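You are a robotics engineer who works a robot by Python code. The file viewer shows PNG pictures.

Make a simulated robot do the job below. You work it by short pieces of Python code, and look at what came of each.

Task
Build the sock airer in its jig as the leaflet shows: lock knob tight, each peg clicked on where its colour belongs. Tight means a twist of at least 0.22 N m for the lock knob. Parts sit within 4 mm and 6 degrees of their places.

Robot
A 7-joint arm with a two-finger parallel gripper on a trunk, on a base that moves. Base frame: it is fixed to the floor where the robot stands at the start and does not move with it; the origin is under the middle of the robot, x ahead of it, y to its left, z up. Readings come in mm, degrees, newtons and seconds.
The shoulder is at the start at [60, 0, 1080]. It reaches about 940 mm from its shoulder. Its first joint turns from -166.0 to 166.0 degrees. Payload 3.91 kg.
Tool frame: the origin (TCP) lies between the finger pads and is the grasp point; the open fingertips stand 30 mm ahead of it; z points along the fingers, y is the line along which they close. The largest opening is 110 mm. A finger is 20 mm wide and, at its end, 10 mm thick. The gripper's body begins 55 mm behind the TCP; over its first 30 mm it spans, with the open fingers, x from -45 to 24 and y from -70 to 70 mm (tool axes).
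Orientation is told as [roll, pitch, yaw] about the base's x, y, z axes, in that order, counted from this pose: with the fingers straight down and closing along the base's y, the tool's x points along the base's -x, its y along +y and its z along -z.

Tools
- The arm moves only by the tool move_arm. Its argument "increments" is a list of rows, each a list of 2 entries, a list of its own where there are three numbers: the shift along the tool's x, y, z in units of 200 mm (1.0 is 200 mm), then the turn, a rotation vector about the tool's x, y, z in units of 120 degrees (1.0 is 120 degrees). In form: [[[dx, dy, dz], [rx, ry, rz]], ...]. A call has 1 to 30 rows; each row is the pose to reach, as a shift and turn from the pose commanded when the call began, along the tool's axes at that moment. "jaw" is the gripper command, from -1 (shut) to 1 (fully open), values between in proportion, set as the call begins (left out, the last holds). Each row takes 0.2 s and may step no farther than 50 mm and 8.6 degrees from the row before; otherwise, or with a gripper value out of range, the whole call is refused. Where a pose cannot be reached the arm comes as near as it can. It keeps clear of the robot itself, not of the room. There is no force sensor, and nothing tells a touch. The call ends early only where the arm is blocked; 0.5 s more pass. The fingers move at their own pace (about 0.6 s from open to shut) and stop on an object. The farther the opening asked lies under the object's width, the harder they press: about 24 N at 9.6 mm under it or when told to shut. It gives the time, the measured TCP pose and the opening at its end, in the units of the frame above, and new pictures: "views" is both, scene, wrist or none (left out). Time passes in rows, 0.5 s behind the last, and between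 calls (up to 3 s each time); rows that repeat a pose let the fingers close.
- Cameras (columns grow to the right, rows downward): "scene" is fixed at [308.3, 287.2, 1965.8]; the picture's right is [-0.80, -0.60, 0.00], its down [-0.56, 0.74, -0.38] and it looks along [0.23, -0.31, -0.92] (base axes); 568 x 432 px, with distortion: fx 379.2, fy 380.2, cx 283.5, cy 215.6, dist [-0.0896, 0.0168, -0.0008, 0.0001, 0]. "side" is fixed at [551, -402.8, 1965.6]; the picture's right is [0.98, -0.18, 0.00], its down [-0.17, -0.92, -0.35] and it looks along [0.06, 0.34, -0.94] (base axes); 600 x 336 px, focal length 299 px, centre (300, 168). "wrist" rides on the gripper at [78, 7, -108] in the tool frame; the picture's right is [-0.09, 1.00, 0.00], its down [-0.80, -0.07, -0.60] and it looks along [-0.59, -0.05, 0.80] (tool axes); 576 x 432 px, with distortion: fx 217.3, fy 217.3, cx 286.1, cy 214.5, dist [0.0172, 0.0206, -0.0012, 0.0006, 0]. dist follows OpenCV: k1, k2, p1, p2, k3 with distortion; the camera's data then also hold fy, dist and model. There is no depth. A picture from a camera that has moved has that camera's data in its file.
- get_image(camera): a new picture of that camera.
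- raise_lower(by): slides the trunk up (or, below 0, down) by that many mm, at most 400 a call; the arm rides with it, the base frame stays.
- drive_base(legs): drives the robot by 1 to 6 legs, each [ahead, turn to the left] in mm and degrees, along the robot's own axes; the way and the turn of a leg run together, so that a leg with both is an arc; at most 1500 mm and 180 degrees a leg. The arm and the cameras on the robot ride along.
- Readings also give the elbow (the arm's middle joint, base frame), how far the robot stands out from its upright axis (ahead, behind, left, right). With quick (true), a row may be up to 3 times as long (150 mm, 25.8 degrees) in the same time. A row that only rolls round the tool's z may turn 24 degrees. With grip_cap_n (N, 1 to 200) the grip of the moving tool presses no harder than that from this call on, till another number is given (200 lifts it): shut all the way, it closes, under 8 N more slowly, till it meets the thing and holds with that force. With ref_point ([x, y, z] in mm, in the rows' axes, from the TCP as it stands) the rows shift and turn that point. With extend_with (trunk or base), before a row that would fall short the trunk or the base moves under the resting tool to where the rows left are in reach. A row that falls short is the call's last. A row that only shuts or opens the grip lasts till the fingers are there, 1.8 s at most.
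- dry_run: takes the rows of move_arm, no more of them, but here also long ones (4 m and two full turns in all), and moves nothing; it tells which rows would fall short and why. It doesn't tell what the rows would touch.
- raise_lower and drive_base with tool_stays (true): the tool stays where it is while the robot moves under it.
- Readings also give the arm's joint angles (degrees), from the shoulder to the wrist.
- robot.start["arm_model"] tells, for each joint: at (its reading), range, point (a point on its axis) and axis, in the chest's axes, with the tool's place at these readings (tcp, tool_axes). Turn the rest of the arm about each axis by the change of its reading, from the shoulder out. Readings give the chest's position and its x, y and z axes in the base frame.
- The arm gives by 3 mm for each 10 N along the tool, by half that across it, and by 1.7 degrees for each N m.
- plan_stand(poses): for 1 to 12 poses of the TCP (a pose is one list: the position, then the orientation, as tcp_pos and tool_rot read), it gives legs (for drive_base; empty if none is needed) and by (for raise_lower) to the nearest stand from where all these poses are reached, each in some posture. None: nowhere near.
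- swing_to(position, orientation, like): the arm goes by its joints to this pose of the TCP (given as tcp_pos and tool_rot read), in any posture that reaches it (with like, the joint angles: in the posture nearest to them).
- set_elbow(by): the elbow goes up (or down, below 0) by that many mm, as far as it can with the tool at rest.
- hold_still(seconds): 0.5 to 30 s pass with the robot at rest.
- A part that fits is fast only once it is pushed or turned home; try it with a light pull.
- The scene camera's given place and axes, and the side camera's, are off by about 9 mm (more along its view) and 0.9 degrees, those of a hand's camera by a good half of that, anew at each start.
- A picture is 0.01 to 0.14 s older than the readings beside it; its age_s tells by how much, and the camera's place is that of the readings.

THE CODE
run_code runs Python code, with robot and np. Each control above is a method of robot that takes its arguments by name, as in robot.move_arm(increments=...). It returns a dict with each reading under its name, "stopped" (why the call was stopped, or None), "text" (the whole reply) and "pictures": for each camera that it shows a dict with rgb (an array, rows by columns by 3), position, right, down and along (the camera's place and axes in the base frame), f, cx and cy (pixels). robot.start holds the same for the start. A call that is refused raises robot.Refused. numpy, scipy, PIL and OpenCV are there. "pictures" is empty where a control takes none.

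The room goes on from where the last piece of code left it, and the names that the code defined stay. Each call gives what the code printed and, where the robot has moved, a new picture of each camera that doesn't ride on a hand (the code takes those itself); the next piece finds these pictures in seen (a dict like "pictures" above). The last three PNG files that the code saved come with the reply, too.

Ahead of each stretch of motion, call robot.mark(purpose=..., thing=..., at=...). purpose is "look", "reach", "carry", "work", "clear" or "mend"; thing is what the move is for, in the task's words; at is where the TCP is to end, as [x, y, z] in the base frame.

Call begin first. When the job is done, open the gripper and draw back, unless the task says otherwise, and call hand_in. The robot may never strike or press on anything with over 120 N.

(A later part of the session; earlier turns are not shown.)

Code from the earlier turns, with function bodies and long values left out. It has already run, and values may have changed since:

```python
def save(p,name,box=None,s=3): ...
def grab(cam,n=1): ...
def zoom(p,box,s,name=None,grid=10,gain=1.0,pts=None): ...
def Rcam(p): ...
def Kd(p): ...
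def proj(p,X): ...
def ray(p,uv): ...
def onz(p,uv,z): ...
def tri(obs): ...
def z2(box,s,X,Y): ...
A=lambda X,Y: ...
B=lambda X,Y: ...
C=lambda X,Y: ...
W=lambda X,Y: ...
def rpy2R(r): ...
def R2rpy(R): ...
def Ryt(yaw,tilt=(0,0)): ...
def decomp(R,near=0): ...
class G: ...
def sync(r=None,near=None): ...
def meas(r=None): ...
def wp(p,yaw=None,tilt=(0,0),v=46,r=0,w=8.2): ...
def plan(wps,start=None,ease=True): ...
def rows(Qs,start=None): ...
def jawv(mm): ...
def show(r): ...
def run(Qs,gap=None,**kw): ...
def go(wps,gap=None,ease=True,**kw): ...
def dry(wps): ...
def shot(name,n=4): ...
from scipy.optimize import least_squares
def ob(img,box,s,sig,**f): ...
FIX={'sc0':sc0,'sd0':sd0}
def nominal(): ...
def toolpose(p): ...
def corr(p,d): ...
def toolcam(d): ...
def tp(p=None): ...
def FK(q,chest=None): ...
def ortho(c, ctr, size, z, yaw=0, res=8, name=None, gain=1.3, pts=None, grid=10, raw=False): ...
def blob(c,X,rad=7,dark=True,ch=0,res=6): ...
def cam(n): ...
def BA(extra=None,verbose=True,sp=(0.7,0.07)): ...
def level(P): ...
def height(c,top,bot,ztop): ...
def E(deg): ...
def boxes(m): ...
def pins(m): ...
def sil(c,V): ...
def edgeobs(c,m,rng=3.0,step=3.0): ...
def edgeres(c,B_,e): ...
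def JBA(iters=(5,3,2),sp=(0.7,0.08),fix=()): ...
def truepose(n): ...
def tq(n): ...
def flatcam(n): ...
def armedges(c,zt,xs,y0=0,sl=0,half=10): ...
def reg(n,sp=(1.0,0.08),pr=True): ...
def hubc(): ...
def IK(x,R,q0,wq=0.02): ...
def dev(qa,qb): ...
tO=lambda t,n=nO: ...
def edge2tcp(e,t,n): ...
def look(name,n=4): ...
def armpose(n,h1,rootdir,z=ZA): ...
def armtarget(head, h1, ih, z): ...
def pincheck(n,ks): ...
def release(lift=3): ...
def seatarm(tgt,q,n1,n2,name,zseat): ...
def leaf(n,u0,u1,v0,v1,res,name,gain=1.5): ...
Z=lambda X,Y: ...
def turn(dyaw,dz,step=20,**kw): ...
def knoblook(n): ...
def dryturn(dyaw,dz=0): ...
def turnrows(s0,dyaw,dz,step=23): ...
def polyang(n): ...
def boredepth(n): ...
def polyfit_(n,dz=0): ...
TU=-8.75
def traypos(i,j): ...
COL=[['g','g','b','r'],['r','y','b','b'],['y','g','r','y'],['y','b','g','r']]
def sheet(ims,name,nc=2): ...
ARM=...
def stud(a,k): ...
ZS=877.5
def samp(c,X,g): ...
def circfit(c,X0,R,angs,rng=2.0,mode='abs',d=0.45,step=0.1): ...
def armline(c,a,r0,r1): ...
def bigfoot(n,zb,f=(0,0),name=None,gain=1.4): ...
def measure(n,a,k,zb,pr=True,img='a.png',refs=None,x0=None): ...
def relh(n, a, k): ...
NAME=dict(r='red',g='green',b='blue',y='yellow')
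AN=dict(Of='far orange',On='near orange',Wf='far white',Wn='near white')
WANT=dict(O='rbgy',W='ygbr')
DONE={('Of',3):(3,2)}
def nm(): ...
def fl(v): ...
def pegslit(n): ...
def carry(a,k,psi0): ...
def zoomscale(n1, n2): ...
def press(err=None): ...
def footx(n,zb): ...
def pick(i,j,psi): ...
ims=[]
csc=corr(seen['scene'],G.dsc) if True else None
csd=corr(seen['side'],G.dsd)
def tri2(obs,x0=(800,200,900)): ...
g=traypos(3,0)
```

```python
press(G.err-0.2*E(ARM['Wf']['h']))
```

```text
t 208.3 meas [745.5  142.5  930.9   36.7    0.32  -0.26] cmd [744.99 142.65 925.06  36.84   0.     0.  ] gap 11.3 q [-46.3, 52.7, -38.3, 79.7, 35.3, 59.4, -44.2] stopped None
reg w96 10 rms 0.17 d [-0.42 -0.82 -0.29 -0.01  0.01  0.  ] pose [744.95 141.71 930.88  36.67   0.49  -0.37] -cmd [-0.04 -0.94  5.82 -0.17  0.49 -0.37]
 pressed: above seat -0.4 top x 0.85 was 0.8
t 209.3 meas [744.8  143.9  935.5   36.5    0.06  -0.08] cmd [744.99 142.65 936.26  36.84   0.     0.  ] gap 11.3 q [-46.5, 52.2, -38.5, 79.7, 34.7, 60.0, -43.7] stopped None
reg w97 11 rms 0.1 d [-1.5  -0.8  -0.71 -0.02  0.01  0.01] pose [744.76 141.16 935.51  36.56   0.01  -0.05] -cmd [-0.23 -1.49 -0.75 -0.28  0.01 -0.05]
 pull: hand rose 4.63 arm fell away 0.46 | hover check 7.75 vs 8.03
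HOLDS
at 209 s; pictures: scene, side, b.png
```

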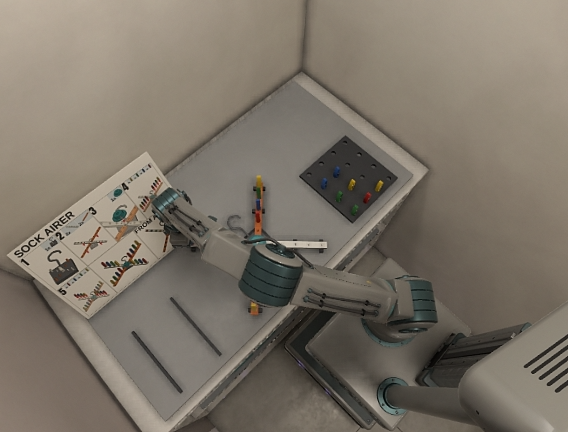

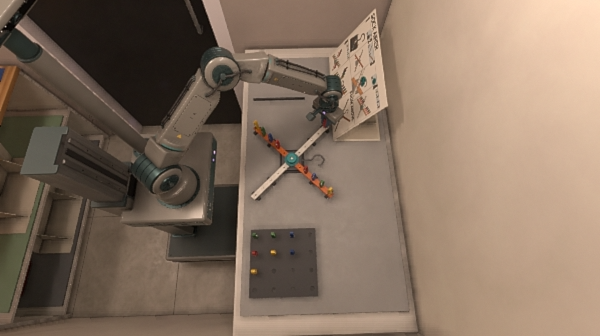

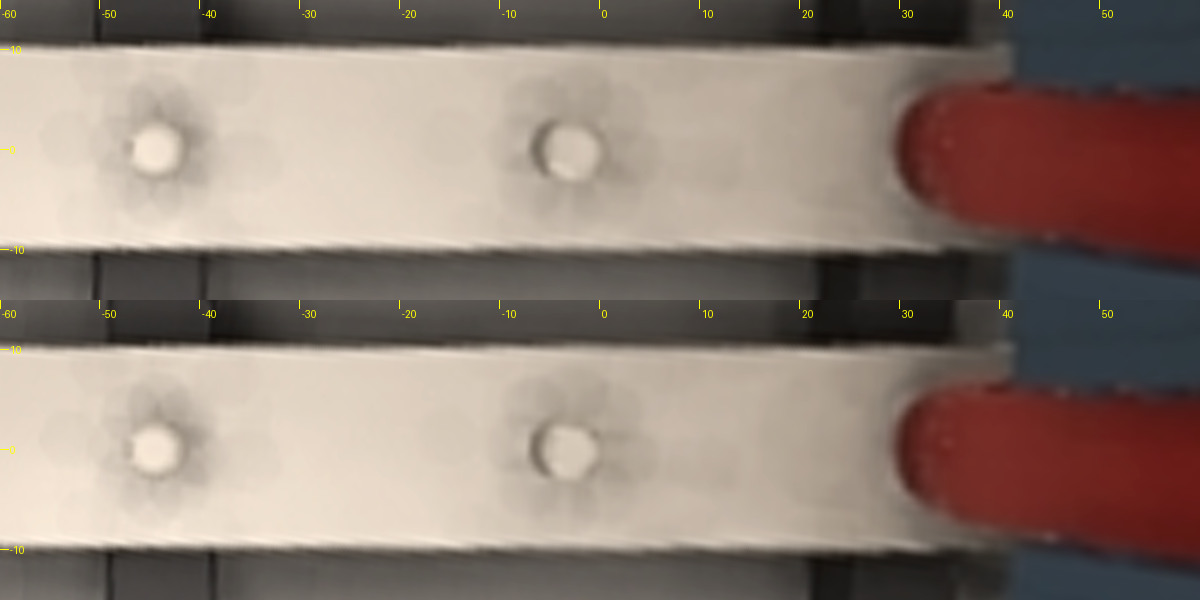

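```python
G.lift=4.0
pick(2,0,TU+90)
G.pickim.save('c.png')
carry('Wf',2,36)
```

```text
t 213.4 meas [ 538.2  -255.9   910.1    81.2    -0.08    0.11] cmd [ 538.55 -258.51  911.     81.25    0.      0.  ] gap 30.3 q [-0.6, 34.3, -30.2, 116.3, 28.3, 36.7, -138.3] stopped None
 at peg: y -1.2 w 10.4 [23. 29. 45.] err [-0.9  1.9 -1.1 -0.1 -0.   0.2]
t 214.0 meas [ 537.7  -256.7   911.1    81.2    -0.08    0.11] cmd [ 538.55 -258.51  911.     81.25    0.      0.  ] gap 11.0 q [-0.7, 34.2, -30.3, 116.2, 28.2, 36.8, -138.2] stopped None
t 217.4 meas [715.5  117.8  938.8   36.7   -0.14   0.02] cmd [713.46 118.75 941.1   36.55   0.     0.  ] gap 11.0 q [-46.7, 47.2, -37.7, 88.6, 32.8, 55.6, -46.3] stopped None
reg w100 10 rms 0.14 d [-0.05 -0.91 -0.25 -0.02  0.   -0.01] pose [714.96 116.8  939.23  36.74  -0.06  -0.03] -cmd [ 1.5  -1.95 -1.87  0.19 -0.06 -0.03]
 ref 75 along -0.5 lat -0.0 score 9.1
 ref 115 along -0.92 lat 0.44 score 9.1
 line (array([ 0.01, -0.26]), (40, 40), np.float64(19.95)) arm [588.55  25.77   0.  ] 36.56 
 foot x -0.2 top x -0.1 score 24.0 ERR [ 1.91 -1.59  1.43] along/lat 0.59 -2.42
at 217 s; pictures: scene, side, c.png, a.png
```

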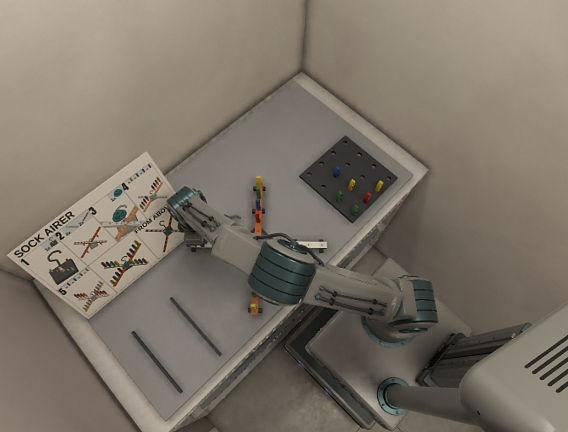

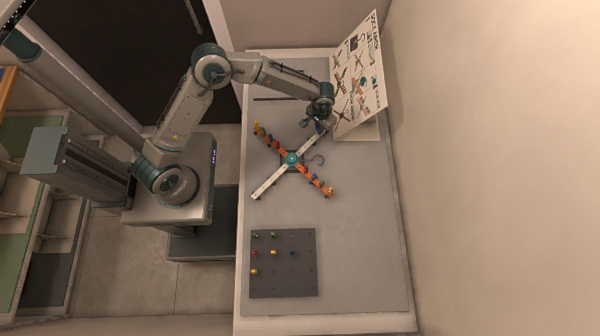

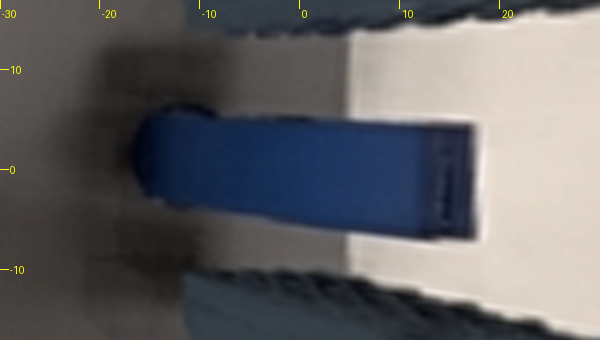

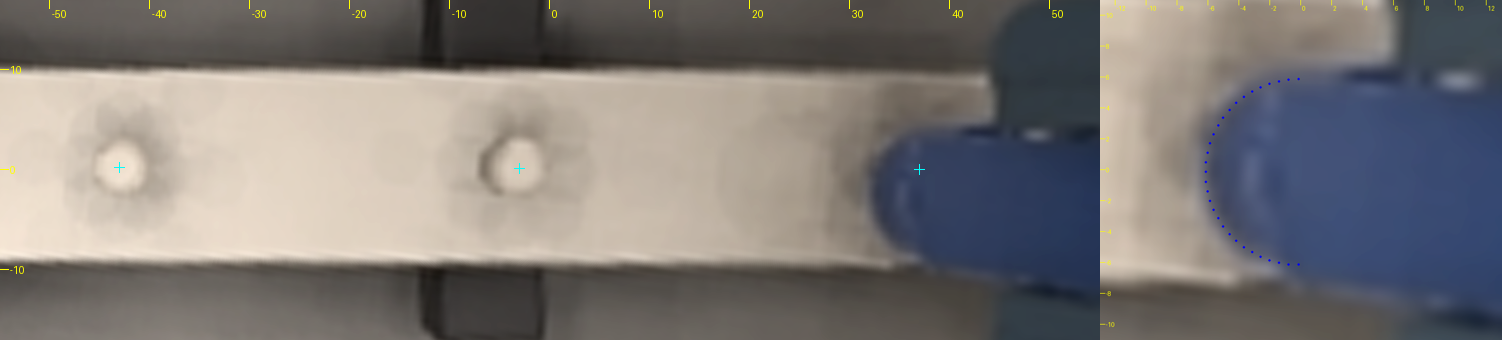

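```python
G.hadd=1.2
def carry(a,k,psi0):
    col=COL[G.cur[1]][G.cur[0]]; assert col==WANT[a[0]][k] and (a,k) not in DONE
    S=stud(a,k); psi=ARM[a]['h']+180*np.round((psi0-ARM[a]['h'])/180); zh=ZS+3.6-G.zb-0.3+G.hadd; G.tgt=(a,k); G.psi=psi
    robot.mark(purpose='carry',thing='%s peg to the %s arm'%(NAME[col],AN[a]),at=fl([*S[:2],G.zseat]))
    go([wp([*G.cmd[:2],1003],G.cmd[3],v=38,r=45),wp(S+[0,0,1003],psi,r=35),wp(S+[0,0,zh+12],psi,v=28,r=6),wp(S+[0,0,zh],psi,v=11)])
    n=G.hov=nm(); look(n,8); reg(n); G.err=measure(n,a,k,G.zb); return G.err

def press(err=None):
    a,k=G.tgt; err=G.err if err is None else err; col=NAME[WANT[a[0]][k]]; S=stud(a,k); q=tq(G.hov)
    assert np.linalg.norm(err[:2])<4.5 and 1.0<err[2]<6.5
    robot.mark(purpose='work',thing='click the %s peg onto the %s arm'%(col,AN[a]),at=fl([*S[:2],G.zseat]))
    c1=G.cmd.copy(); c1[:2]-=err[:2]; c1[3]=ARM[a]['h']+180*np.round((c1[3]-ARM[a]['h'])/180); D=q[2]-G.zseat; off=q[2]-c1[2]
    big=np.linalg.norm(err[:2])>1.8
    ds=((0,0.4,1.6,4,7.5,D+4,D+8) if err[2]<2.4 else (0.4,1.2,2.8,5.5,9.5,D+4,D+8)) if big else ((0.4,1.6,4,7.5,D+4,D+8) if err[2]<2.4 else (1,2.5,5.5,9.5,D+4,D+8))
    run([c1-[0,0,d,0,0,0] for d in ds])
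    n1=nm(); look(n1,8); q1=reg(n1); h=q1[2]-G.zseat; print(' pressed: above seat',round(h,2),'top x',round(footx(n1,G.zb)[1],2),'was',round(footx(G.hov,G.zb)[1],2))
    G.n1=n1
    if h>1.7: print('NOT HOME?'); measure(n1,a,k,G.zb,x0=G.f[0]); return False
    robot.mark(purpose='work',thing='check the %s peg with a light pull'%col,at=fl([*S[:2],G.zseat+3]))
    up=q1[2]-np.clip(off,-1.0,1.0)+3.6-G.cmd[2]
    run([G.cmd+[0,0,d,0,0,0] for d in(up*0.5,up-1.5,up)]); G.lift=3.0
    n2=G.n2=nm(); look(n2,8); q2=reg(n2)
    side=np.sign(E(q[3])@E(ARM[a]['h'])); G.xr=(-32,-13) if side>0 or k<3 else (-13,-8)
    rise=q2[2]-q1[2]; sep=zoomscale(n1,n2); print(' pull: hand rose',round(rise,2),'arm fell away',round(sep,2),'| hover check',round(zoomscale(n1,G.hov),2),'vs',round(q[2]-q1[2],2))
    G.lift=float(np.clip(rise-0.3,2.5,4.2))
    sheet([ortho(flatcam(n),(-35,0),(120,30),G.zb-0.9,res=10,gain=1.5 if a[0]=='O' else 1.1) for n in(n1,n2)],'b.png',1)
    measure(n1,a,k,G.zb,pr=False,img=None,x0=G.f[0])
    ok=sep<0.55*rise+0.1
    if ok: DONE[(a,k)]=G.cur
    print('HOLDS' if ok else 'CHECK'); return ok
press()
```

```text
t 219.1 meas [711.6 120.2 930.4  36.8   0.1  -0.3] cmd [711.55 120.33 925.57  36.56   0.     0.  ] gap 11.0 q [-46.7, 47.5, -36.9, 89.5, 33.2, 54.1, -46.5] stopped None
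reg w101 7 rms 0.15 d [-0.85 -0.5  -0.56 -0.01  0.01  0.  ] pose [712.3  118.97 931.21  36.65  -0.03  -0.28] -cmd [ 0.76 -1.36  5.64  0.09 -0.03 -0.28]
 pressed: above seat -0.49 top x -0.3 was -0.1
t 220.0 meas [710.8  119.7  935.8   36.8   -0.16  -0.12] cmd [711.55 120.33 935.81  36.56   0.     0.  ] gap 11.0 q [-47.5, 47.4, -38.2, 89.4, 33.7, 54.9, -46.8] stopped None
reg w102 9 rms 0.17 d [-0.38  0.23  0.35  0.01  0.01  0.  ] pose [712.28 119.5  935.63  36.67  -0.12  -0.04] -cmd [ 0.73 -0.84 -0.18  0.1  -0.12 -0.04]
 pull: hand rose 4.42 arm fell away 0.16 | hover check 4.36 vs 8.02
HOLDS
at 220 s; pictures: scene, side, b.png
```

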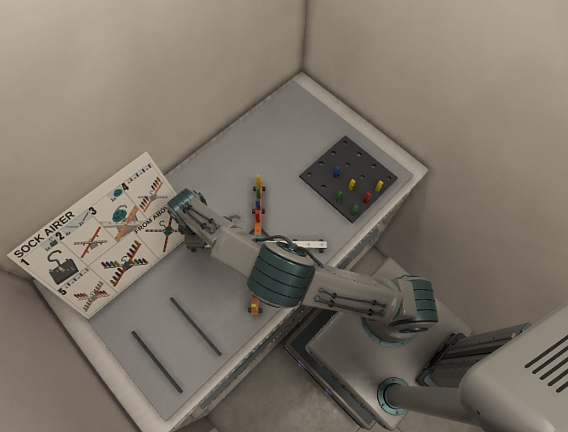

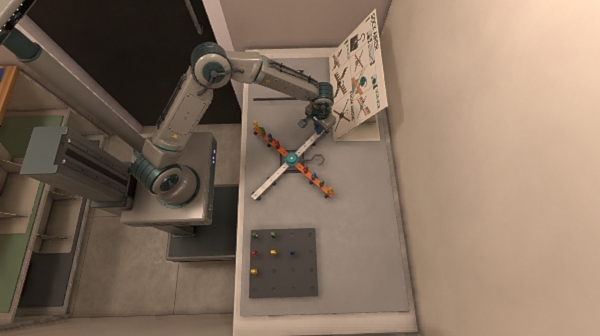

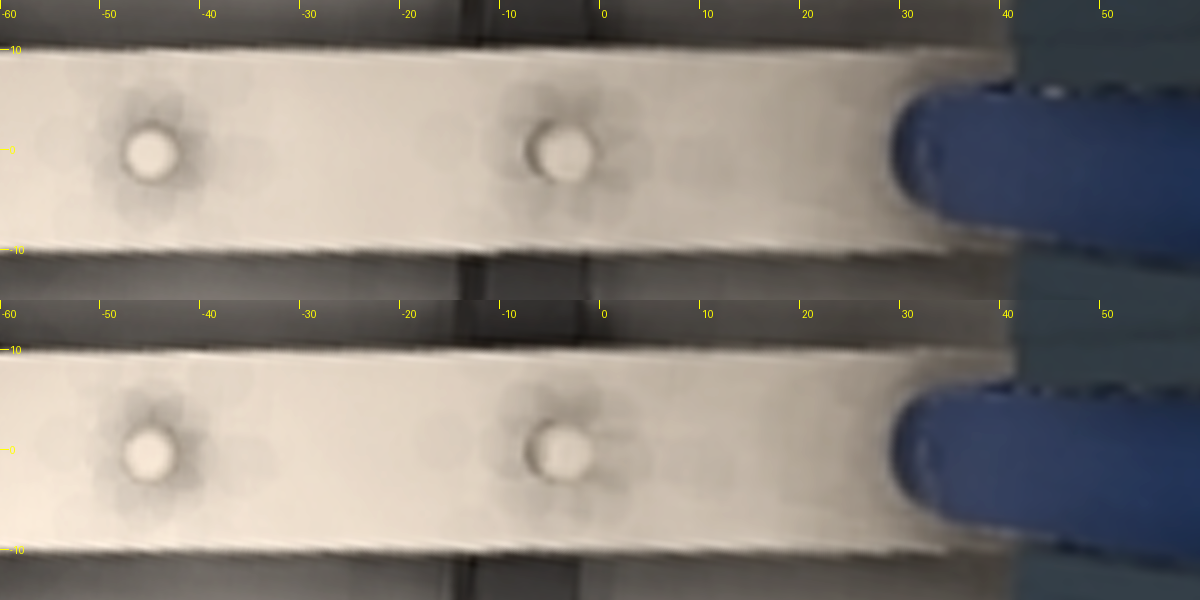

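```python
pick(1,0,TU+90)
G.pickim.save('c.png')
carry('Wf',1,36)
```

```text
t 224.0 meas [ 472.9  -251.    911.4    81.5     0.13    0.18] cmd [ 474.31 -248.62  911.     81.25    0.      0.  ] gap 30.3 q [0.9, 28.7, -31.7, 127.0, 28.9, 31.6, -144.6] stopped None
 at peg: y -0.2 w 10.9 [30. 46. 24.] err [-0.6 -2.5  0.4  0.1  0.2  0.2]
t 224.5 meas [ 473.2  -251.2   911.5    81.5     0.23    0.17] cmd [ 474.31 -248.62  911.     81.25    0.      0.  ] gap 11.3 q [0.9, 28.7, -31.7, 126.9, 28.8, 31.6, -144.5] stopped None
t 227.8 meas [680.7  94.2 942.4  36.6  -0.1  -0.2] cmd [680.51  95.02 942.8   36.66   0.     0.  ] gap 11.3 q [-46.9, 41.9, -37.0, 97.7, 30.9, 50.9, -48.3] stopped None
reg w105 18 rms 0.11 d [-0.16 -0.26 -0.5  -0.02  0.    0.02] pose [680.78  93.66 942.99  36.64  -0.16  -0.13] -cmd [ 0.28 -1.36  0.18 -0.01 -0.16 -0.13]
 ref 43 along -0.16 lat 0.62 score 12.8
 ref 75 along -0.22 lat 0.04 score 9.1
 line (array([0.26, 0.34]), (34, 34), np.float64(20.1)) arm [588.18  26.09   0.  ] 36.92 
 foot x 1.67 top x 1.45 score 18.9 ERR [ 2.13 -0.86  4.68] along/lat 1.19 -1.97
at 228 s; pictures: scene, side, c.png, a.png
```

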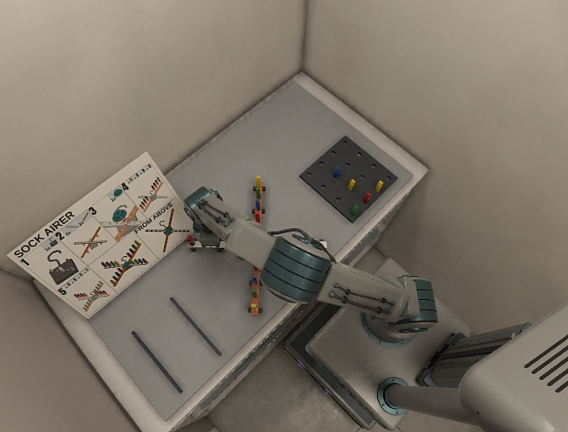

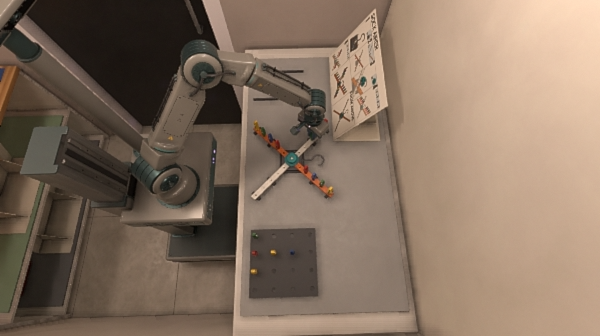

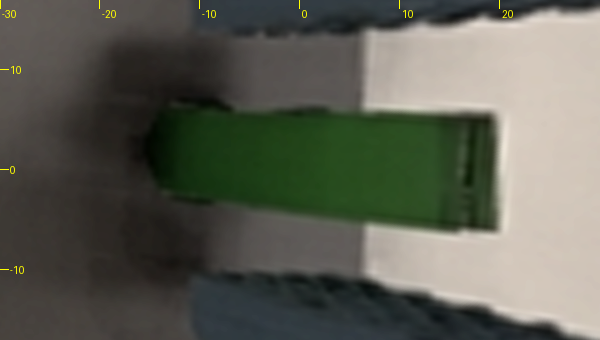

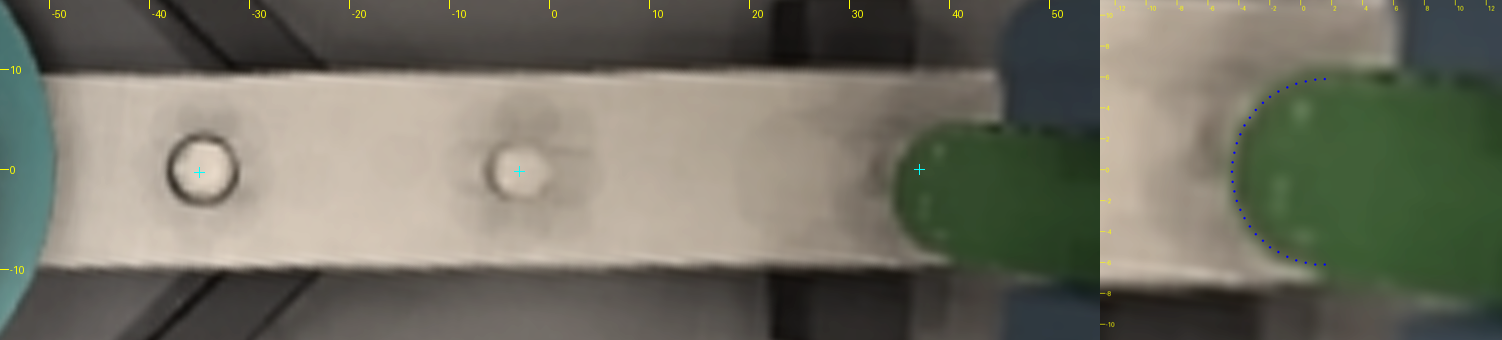

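```python
press()
```

```text
t 229.5 meas [677.7   96.7  931.3   36.8   -0.12  -0.34] cmd [678.37  95.88 924.02  36.92   0.     0.  ] gap 11.3 q [-47.2, 43.0, -37.2, 98.4, 32.5, 49.6, -49.5] stopped None
reg w106 16 rms 0.17 d [-1.42  0.5  -0.71 -0.01  0.02  0.04] pose [678.52  94.81 932.6   36.65  -0.12  -0.42] -cmd [ 0.15 -1.07  8.57 -0.26 -0.12 -0.42]
 pressed: above seat 0.39 top x 1.5 was 1.45
t 230.3 meas [679.2   96.6  934.5   36.7   -0.24  -0.18] cmd [678.37  95.88 936.01  36.92   0.     0.  ] gap 11.3 q [-47.4, 42.5, -37.3, 98.4, 32.0, 50.1, -49.1] stopped None
reg w107 17 rms 0.12 d [-0.07 -0.39 -0.72 -0.03  0.01  0.02] pose [678.73  95.   934.93  36.68  -0.24  -0.06] -cmd [ 0.36 -0.88 -1.08 -0.24 -0.24 -0.06]
 pull: hand rose 2.33 arm fell away 0.32 | hover check 7.88 vs 10.39
HOLDS
at 230 s; pictures: scene, side, b.png
```

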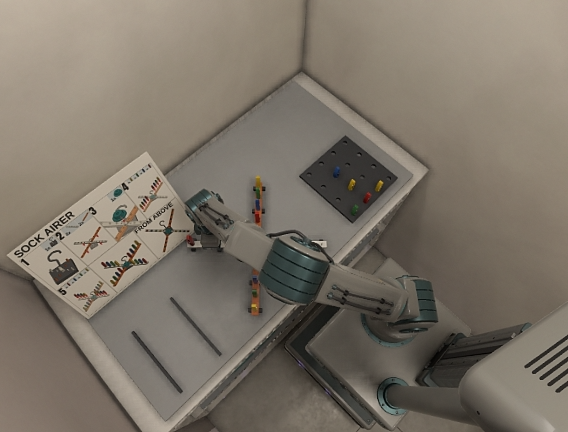

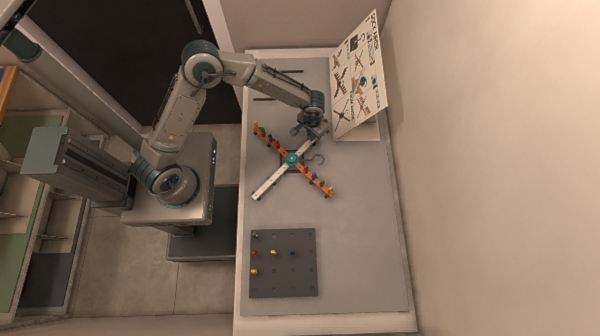

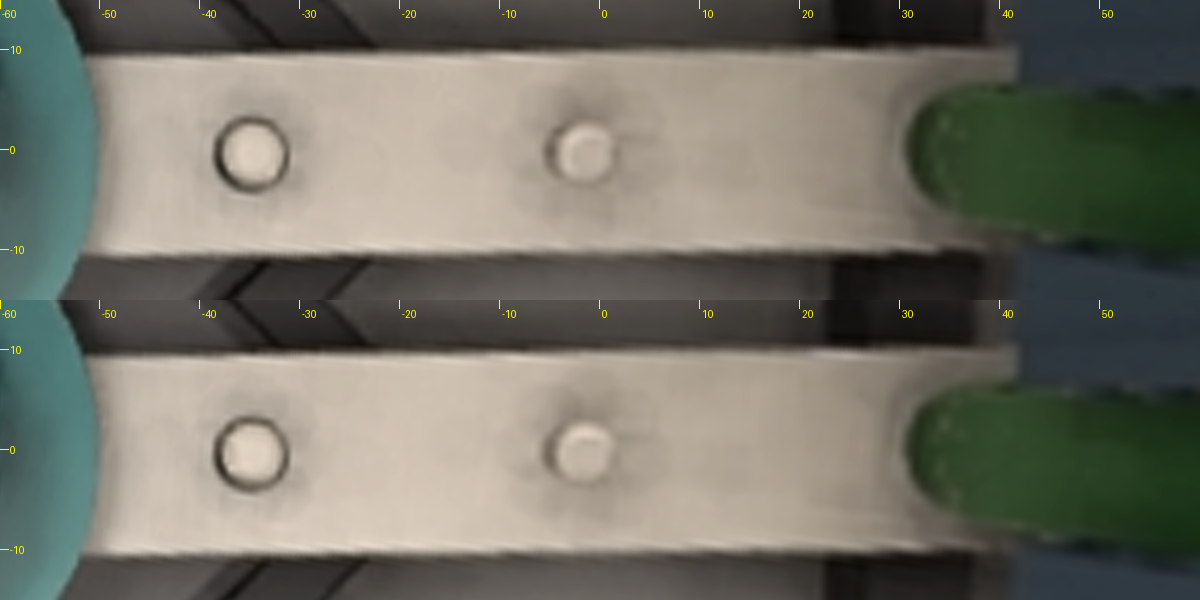

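```python
G.hadd=0.4
pick(1,1,TU+90)
G.pickim.save('c.png')
carry('Wf',0,36)
```

```text
t 234.5 meas [ 464.9  -308.1   912.3    81.5     0.08   -0.11] cmd [ 465.18 -307.92  911.     81.25    0.      0.  ] gap 30.3 q [9.1, 31.5, -31.3, 121.3, 28.9, 34.5, -151.0] stopped None
 at peg: y 0.1 w 11.9 [90. 69. 20.] err [ 0.5 -0.1  1.2  0.2  0.  -0.2]
t 235.1 meas [ 464.5  -308.4   912.5    81.3     0.08   -0.11] cmd [ 465.18 -307.92  911.     81.25    0.      0.  ] gap 11.3 q [9.1, 31.5, -31.3, 121.3, 28.9, 34.5, -150.8] stopped None
t 238.5 meas [649.7   71.3  940.9   36.9    0.06  -0.08] cmd [648.42  71.63 942.59  37.05   0.     0.  ] gap 10.9 q [-45.7, 37.3, -35.9, 105.8, 29.6, 46.4, -51.1] stopped None
reg w110 69 rms 0.14 d [-0.35 -0.79 -0.42 -0.03 -0.02  0.1 ] pose [648.98  69.71 940.7   36.92   0.1   -0.08] -cmd [ 0.56 -1.92 -1.88 -0.13  0.1  -0.08]
 ref 43 along -0.08 lat 0.06 score 10.6
 line (array([ 0.07, -0.15]), (14, 14), np.float64(20.1)) arm [588.61  26.25   0.  ] 37.05 
 foot x 1.52 top x 1.65 score 27.5 ERR [ 1.95 -0.79  1.82] along/lat 1.08 -1.81
at 239 s; pictures: scene, side, c.png, a.png
```

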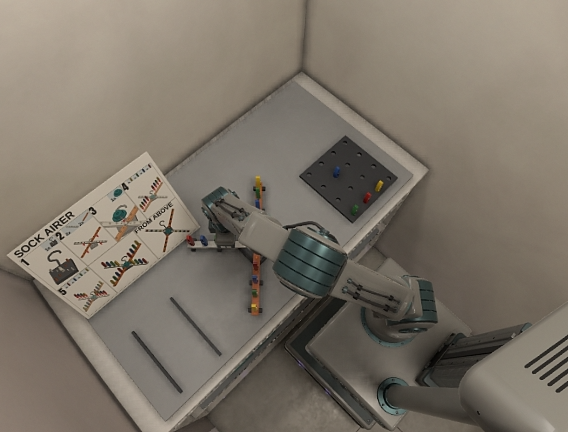

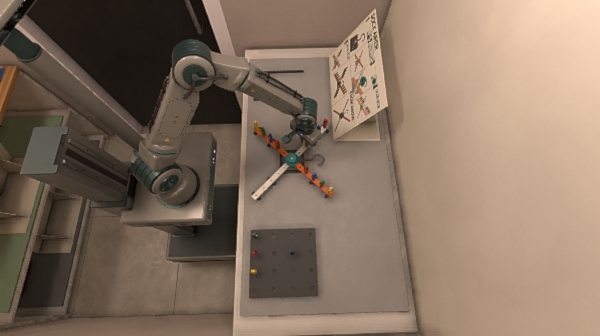

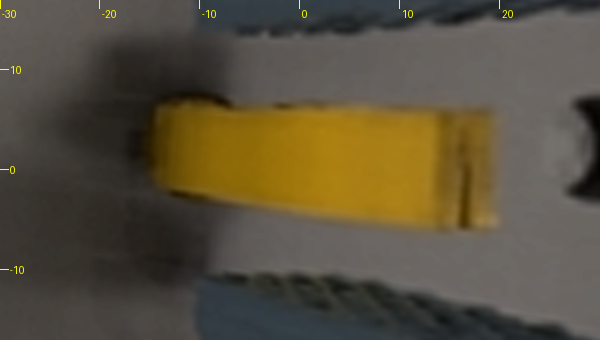

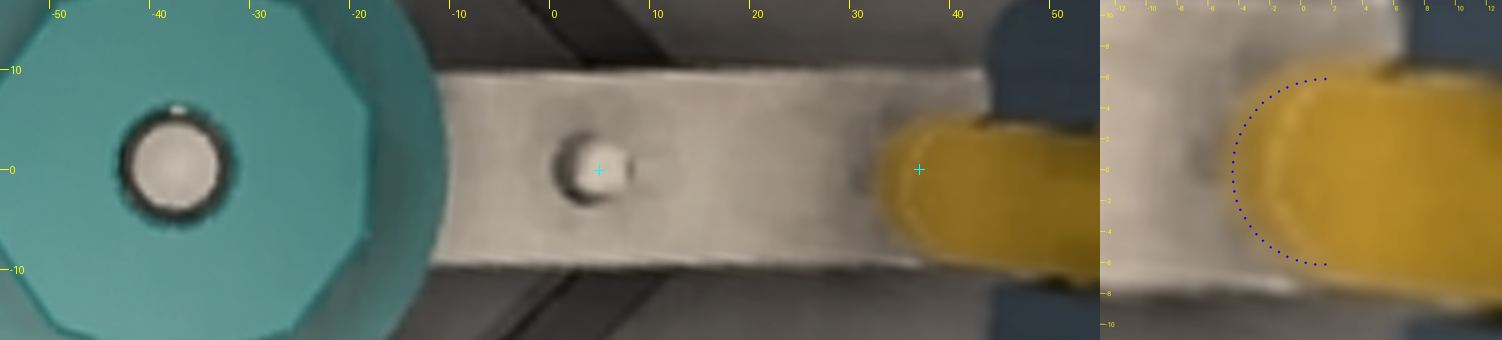

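```python
press(G.err-0.2*E(ARM['Wf']['h']))
```

```text
t 240.2 meas [646.5   71.1  933.3   36.9    0.04  -0.22] cmd [646.63  72.54 926.67  37.05   0.     0.  ] gap 10.9 q [-45.4, 38.0, -35.1, 106.3, 30.1, 45.0, -51.3] stopped None
reg w111 63 rms 0.14 d [-0.38 -0.53  0.38 -0.02 -0.02  0.03] pose [646.9   70.47 932.67  36.92   0.08  -0.27] -cmd [ 0.27 -2.08  6.   -0.14  0.08 -0.27]
 pressed: above seat -0.11 top x 1.45 was 1.65
t 241.1 meas [646.3  72.4 935.9  36.9   0.    0. ] cmd [646.63  72.54 937.27  37.05   0.     0.  ] gap 10.9 q [-45.5, 37.5, -35.2, 106.3, 29.5, 45.5, -51.0] stopped None
reg w112 63 rms 0.12 d [-1.4  -0.79 -0.55 -0.04  0.01  0.01] pose [646.69  70.34 936.11  36.96   0.11  -0.06] -cmd [ 0.06 -2.21 -1.16 -0.09  0.11 -0.06]
 pull: hand rose 3.44 arm fell away 0.48 | hover check 7.53 vs 8.03
HOLDS
at 241 s; pictures: scene, side, b.png
```

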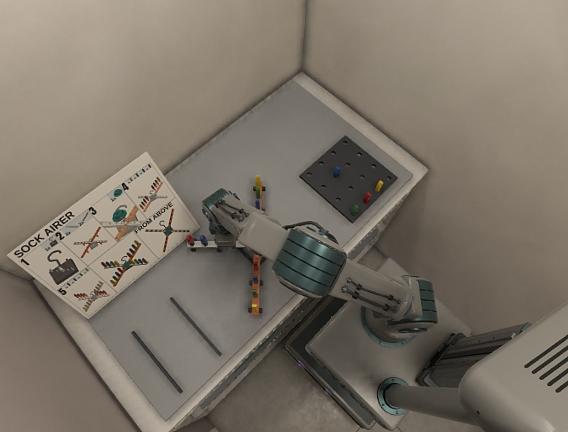

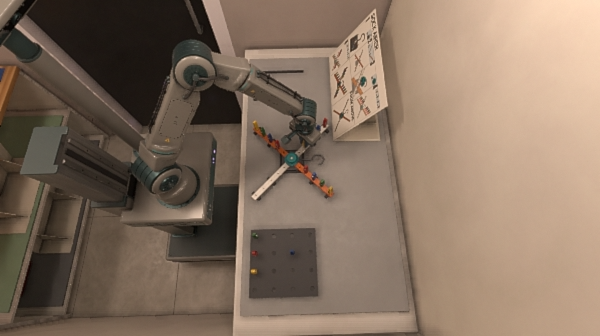

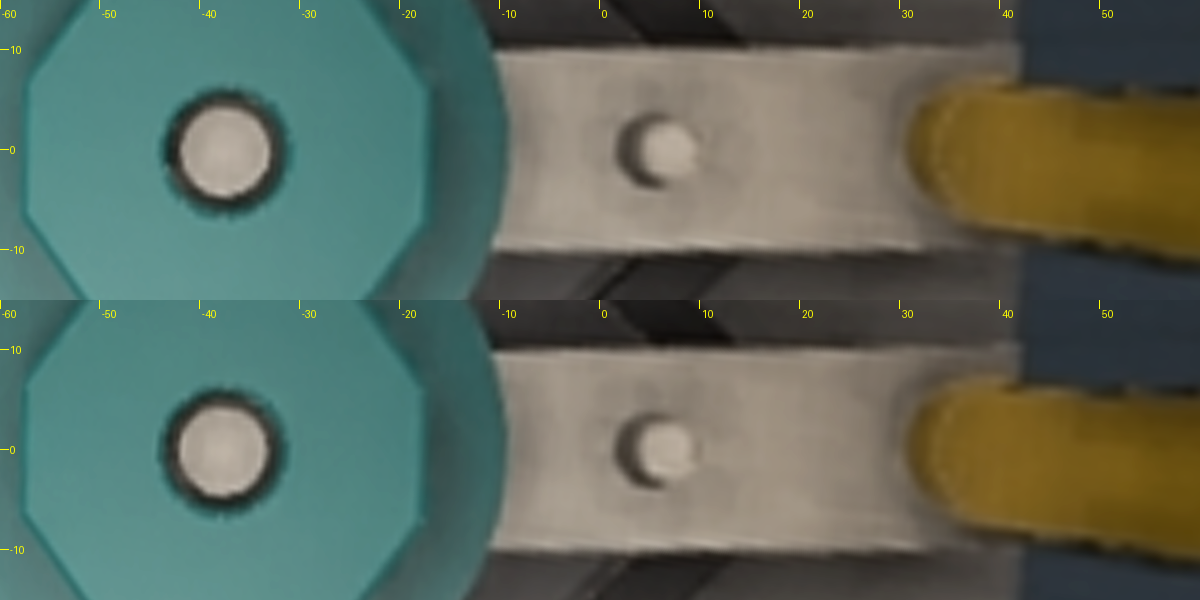

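```python
print([ (j['range']) for j in robot.start['arm_model']['joints']] if 'joints' in robot.start['arm_model'] else robot.start['arm_model'])
for n in ('w105','w106','w110','w111','w112'):
    c=cam(n); L=armline(c,'Wn',40,120 )
    if L: print(n,'dh',round(np.degrees(L[0][0]),2),'lat75',round(np.polyval(L[0],75),2),L[1:3],round(L[3],2))
for ij in ((0,2),(0,1),(0,0)):
    g=traypos(*ij); print(ij,g)
    dry([wp([*G.cmd[:2],990],G.cmd[3],v=35,r=20),wp(g+[0,0,G.ztr],TU+90,r=30),wp(g+[0,0,911],TU+90,v=28)])
```

```text
{'at': [-46.29, -22.15, -87.55, 103.07, -22.59, 78.77, -36.45], 'range': [[-164.0, 164.0], [-84.0, 118.0], [-147.0, 147.0], [2.0, 147.0], [-164.0, 164.0], [-115.0, 115.0], [-172.0, 172.0]], 'point': [[60.0, 0.0, -159.9], [60.0, 0.1, 0.1], [30.3, -31.0, 105.6], [-10.7, -128.5, 352.6], [74.5, -209.5, 365.2], [262.3, -348.3, 319.0], [262.4, -348.3, 249.0]], 'axis': [[0.0, 0.0, -1.0], [-0.7229, 0.6909, 0.0], [-0.2605, -0.2725, 0.9262], [0.6085, 0.6984, 0.3767], [0.7891, -0.5829, -0.1938], [0.5942, 0.8043, -0.0002], [0.0006, -0.0007, -1.0]], 'slides': [False, False, False, False, False, False, False], 'tcp': [262.5, -348.4, 114.0], 'tool_axes': [[-1.0, 0.0001, -0.0006], [0.0001, 1.0, -0.0007], [0.0006, -0.0007, -1.0]]}
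(0, 2) [ 391.4127367  -357.33456247    0.        ]
16 rows
every row is in reach
(0, 1) [ 400.54013987 -298.03287185    0.        ]
15 rows
every row is in reach
(0, 0) [ 409.66754304 -238.73118122    0.        ]
13 rows
every row is in reach
at 241 s; pictures: scene, side
```

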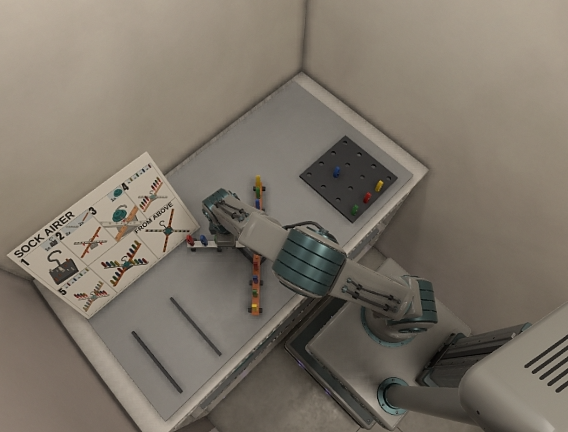

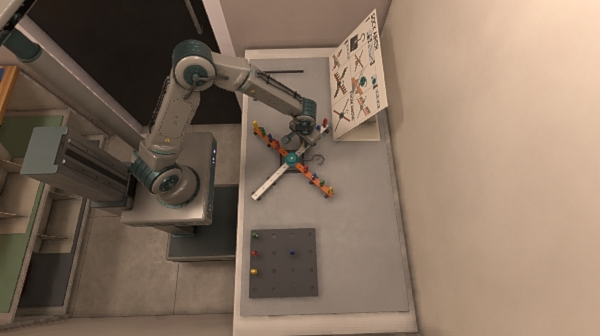

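```python
for k in (0,3):
    S=stud('Wn',k); print(S)
    dry([wp([*G.cmd[:2],1003],G.cmd[3],v=35,r=20),wp(S+[0,0,1003],36,r=30),wp(S+[0,0,922],36,v=28)])
pts=[ARM['Wn']['o']+r*E(ARM['Wn']['h']) for r in (43,75,115,155,195)]
sheet([ortho(cam(n),ARM['Wn']['o']+80*E(ARM['Wn']['h']),(140,34),ZS,yaw=36,res=8,gain=1.1,pts=pts) for n in ('w110','w111','w112')],'c.png',1)
```

```text
[528.05189145 -17.58535112   0.        ]
9 rows
every row is in reach
[430.72423318 -87.78027211   0.        ]
12 rows
every row is in reach
at 241 s; pictures: scene, side, c.png
```

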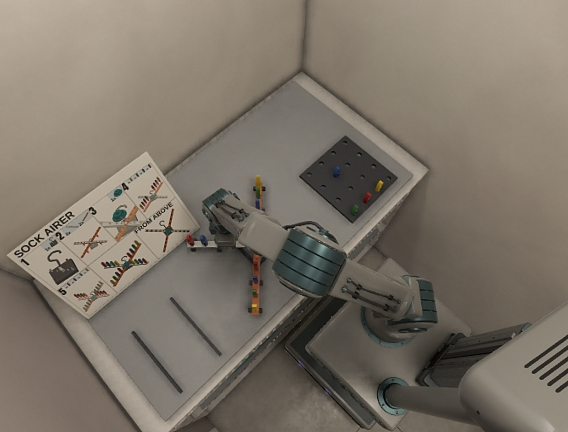

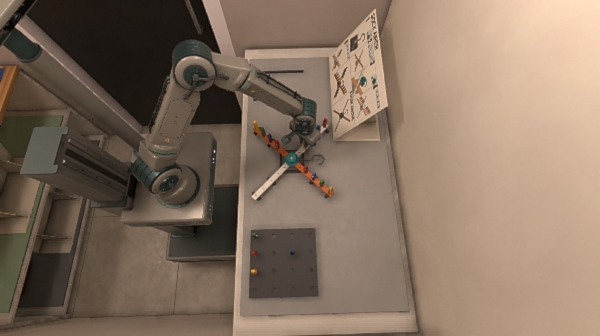

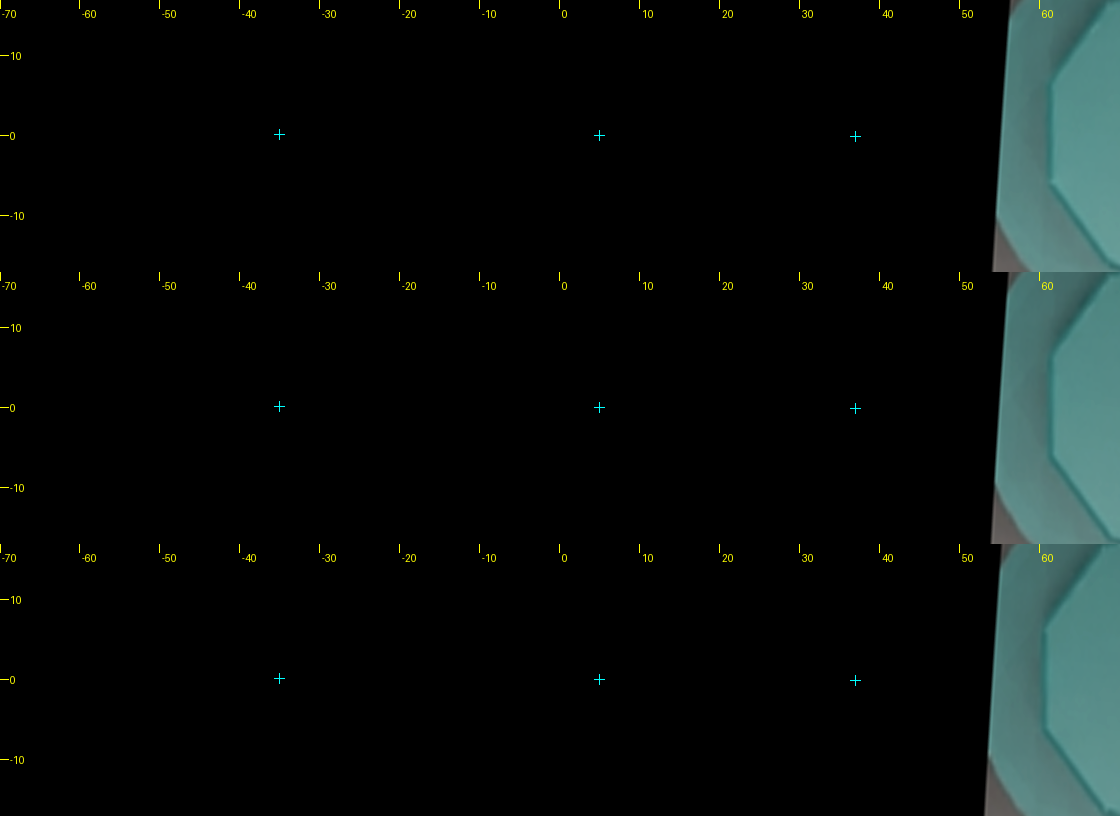

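```python
G.hadd=0.5
pick(0,2,TU+90)
G.pickim.save('c.png')
carry('Wn',0,36)
```

```text
t 245.4 meas [ 391.   -355.8   911.2    81.3     0.05   -0.31] cmd [ 391.81 -357.33  911.     81.25    0.      0.  ] gap 30.3 q [25.7, 29.3, -25.3, 123.3, 23.8, 31.9, -158.5] stopped None
 at peg: y 0.4 w 11.8 [91. 70. 22.] err [-0.2  1.1  0.6  0.   0.1 -0.3]
t 245.9 meas [ 391.   -355.9   911.1    81.3     0.05   -0.31] cmd [ 391.81 -357.33  911.     81.25    0.      0.  ] gap 11.4 q [25.7, 29.3, -25.3, 123.3, 23.8, 31.9, -158.6] stopped None
t 249.3 meas [528.7  -18.4  942.3   35.8   -0.06   0.08] cmd [528.05 -17.59 942.1   35.8    0.     0.  ] gap 11.4 q [-27.1, 19.7, -21.1, 130.4, 13.3, 32.0, -48.6] stopped None
reg w115 35 rms 0.25 d [ 0.05 -0.19  0.02 -0.01  0.01  0.  ] pose [528.49 -18.88 942.62  35.68   0.03   0.11] -cmd [ 0.43 -1.29  0.52 -0.12  0.03  0.11]
 ref 115 along 0.52 lat -0.14 score 8.6
 ref 155 along 0.0 lat 0.0 score 8.2
 line (array([0.88, 0.6 ]), (40, 40), np.float64(20.1)) arm [588.34  26.57   0.  ] -143.32 
 foot x 0.17 top x 0.15 score 25.7 ERR [ 0.4  -0.64  4.32] along/lat 0.06 0.75
at 249 s; pictures: scene, side, c.png, a.png
```

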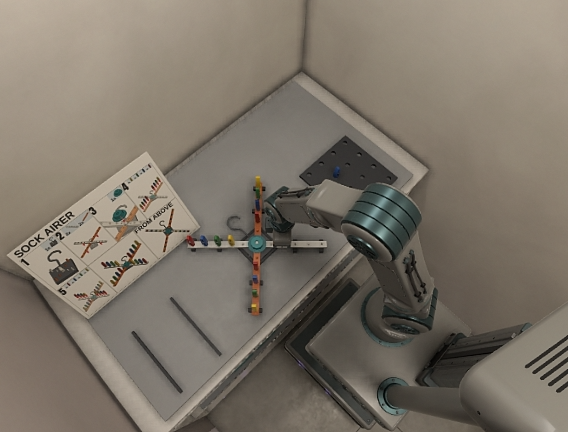

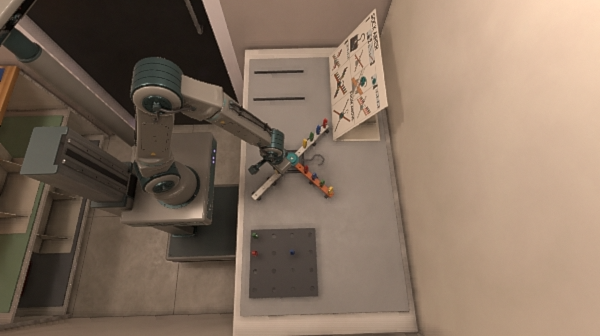

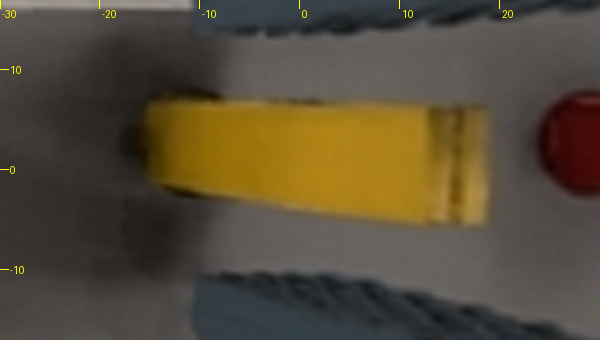

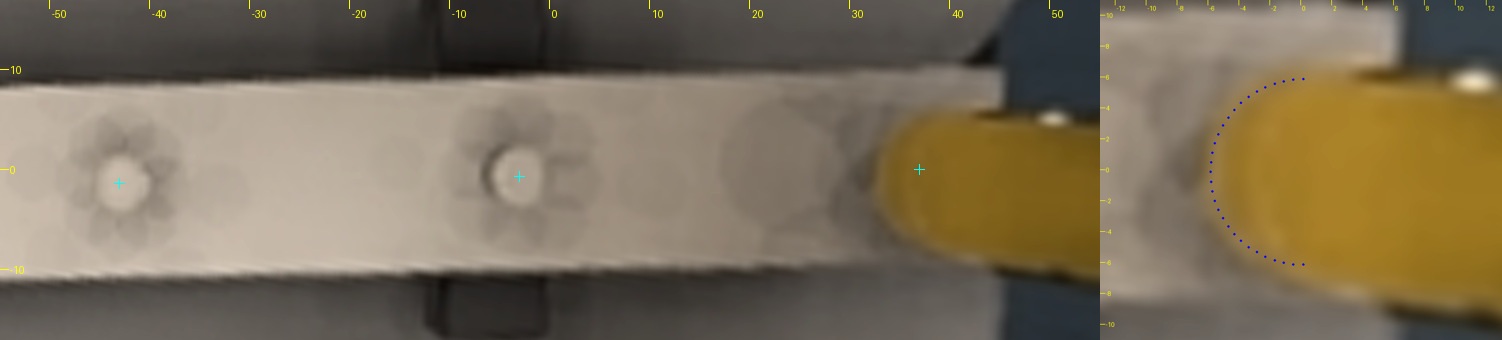

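```python
press()
```

```text
t 250.8 meas [527.6  -16.3  933.    36.8    0.06  -0.08] cmd [527.65 -16.95 923.68  36.68   0.     0.  ] gap 11.4 q [-26.1, 21.3, -19.8, 130.7, 14.2, 29.9, -50.2] stopped None
reg w116 37 rms 0.11 d [-1.19 -0.6   0.59 -0.01  0.03  0.03] pose [527.92 -17.91 931.71  36.72  -0.05   0.01] -cmd [ 0.27 -0.96  8.04  0.04 -0.05  0.01]
 pressed: above seat -0.48 top x 0.35 was 0.15
t 251.7 meas [527.5  -17.4  935.4   36.7    0.04   0.28] cmd [527.65 -16.95 934.79  36.68   0.     0.  ] gap 11.4 q [-26.3, 20.7, -20.0, 130.7, 13.7, 30.6, -49.7] stopped None
reg w117 43 rms 0.27 d [-0.52 -0.61  0.8  -0.02 -0.02 -0.01] pose [528.05 -17.8  934.1   36.74   0.     0.21] -cmd [ 0.4  -0.85 -0.7   0.06  0.    0.21]
 pull: hand rose 2.38 arm fell away -0.02 | hover check 10.92 vs 10.9
HOLDS
at 252 s; pictures: scene, side, b.png
```

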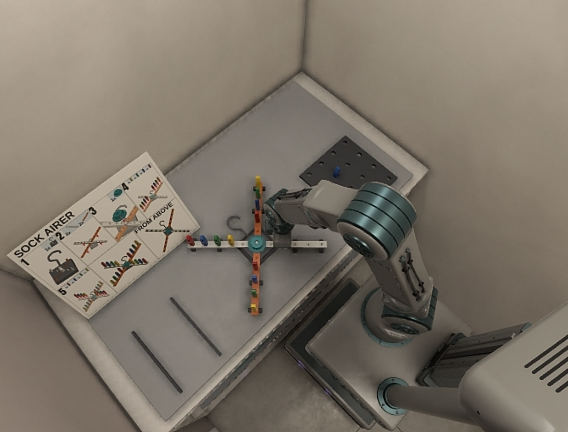

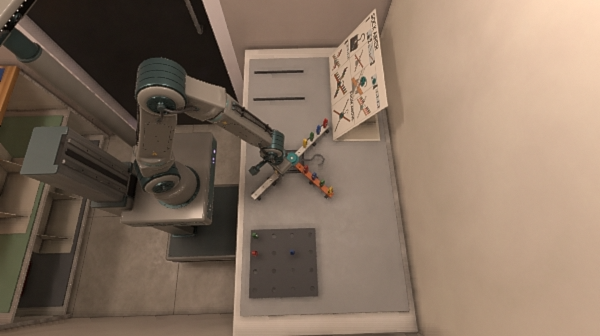

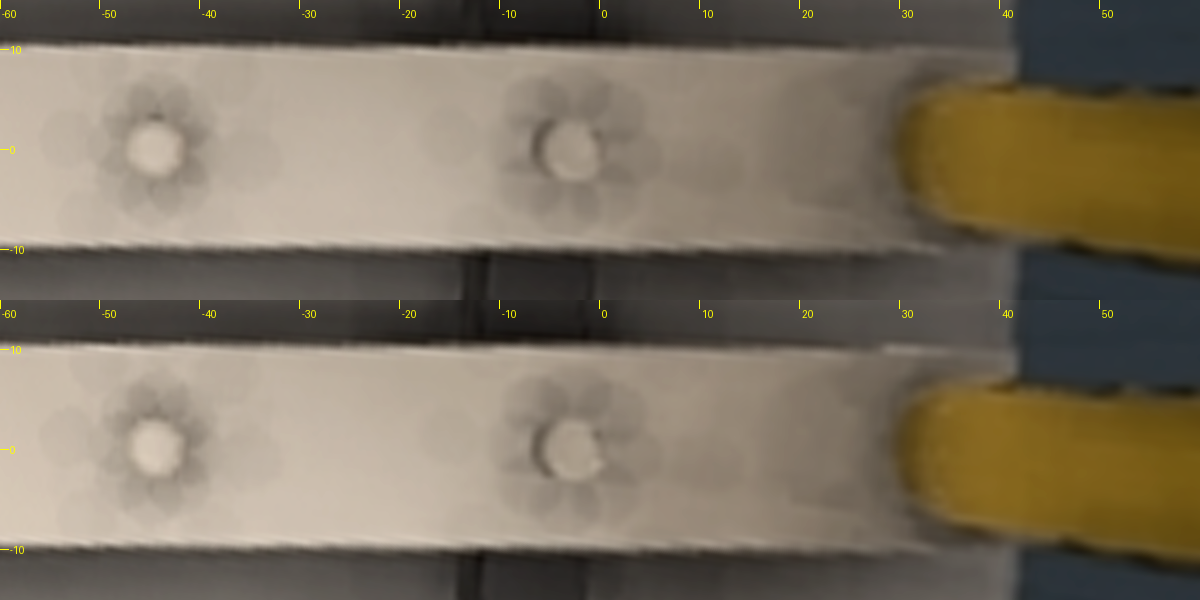

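```python
G.hadd=0.2
pick(0,0,TU+90)
G.pickim.save('c.png')
carry('Wn',1,36)
```

```text
t 254.8 meas [ 410.3  -238.5   910.5    81.      0.11    0.08] cmd [ 410.07 -238.73  911.     81.25    0.      0.  ] gap 30.0 q [13.4, 21.4, -21.7, 137.1, 19.1, 24.3, -141.0] stopped None
 at peg: y 0.3 w 11.0 [30. 45. 24.] err [ 0.2  0.1  0.1 -0.2  0.2  0.2]
t 255.3 meas [ 410.4  -238.4   910.3    81.      0.11    0.08] cmd [ 410.07 -238.73  911.     81.25    0.      0.  ] gap 11.5 q [13.4, 21.4, -21.6, 137.1, 19.1, 24.3, -141.0] stopped None
t 257.8 meas [496.2  -40.2  940.6   36.2    0.22   0.04] cmd [496.06 -41.49 941.42  36.43   0.     0.  ] gap 11.5 q [-21.1, 16.3, -18.5, 136.1, 11.1, 28.9, -51.4] stopped None
reg w120 38 rms 0.13 d [-1.4  -0.42 -0.7  -0.03 -0.06 -0.02] pose [496.11 -42.39 941.17  36.27   0.24   0.09] -cmd [ 0.05 -0.9  -0.25 -0.17  0.24  0.09]
 ref 155 along 0.42 lat 0.06 score 9.4
 ref 195 along 0.02 lat -0.14 score 8.6
 line (array([0.13, 0.61]), (40, 40), np.float64(20.1)) arm [588.62  26.39   0.  ] -143.44 
 foot x 1.1 top x 1.35 score 16.2 ERR [0.84 0.58 3.25] along/lat -1.02 0.04
at 258 s; pictures: scene, side, c.png, a.png
```

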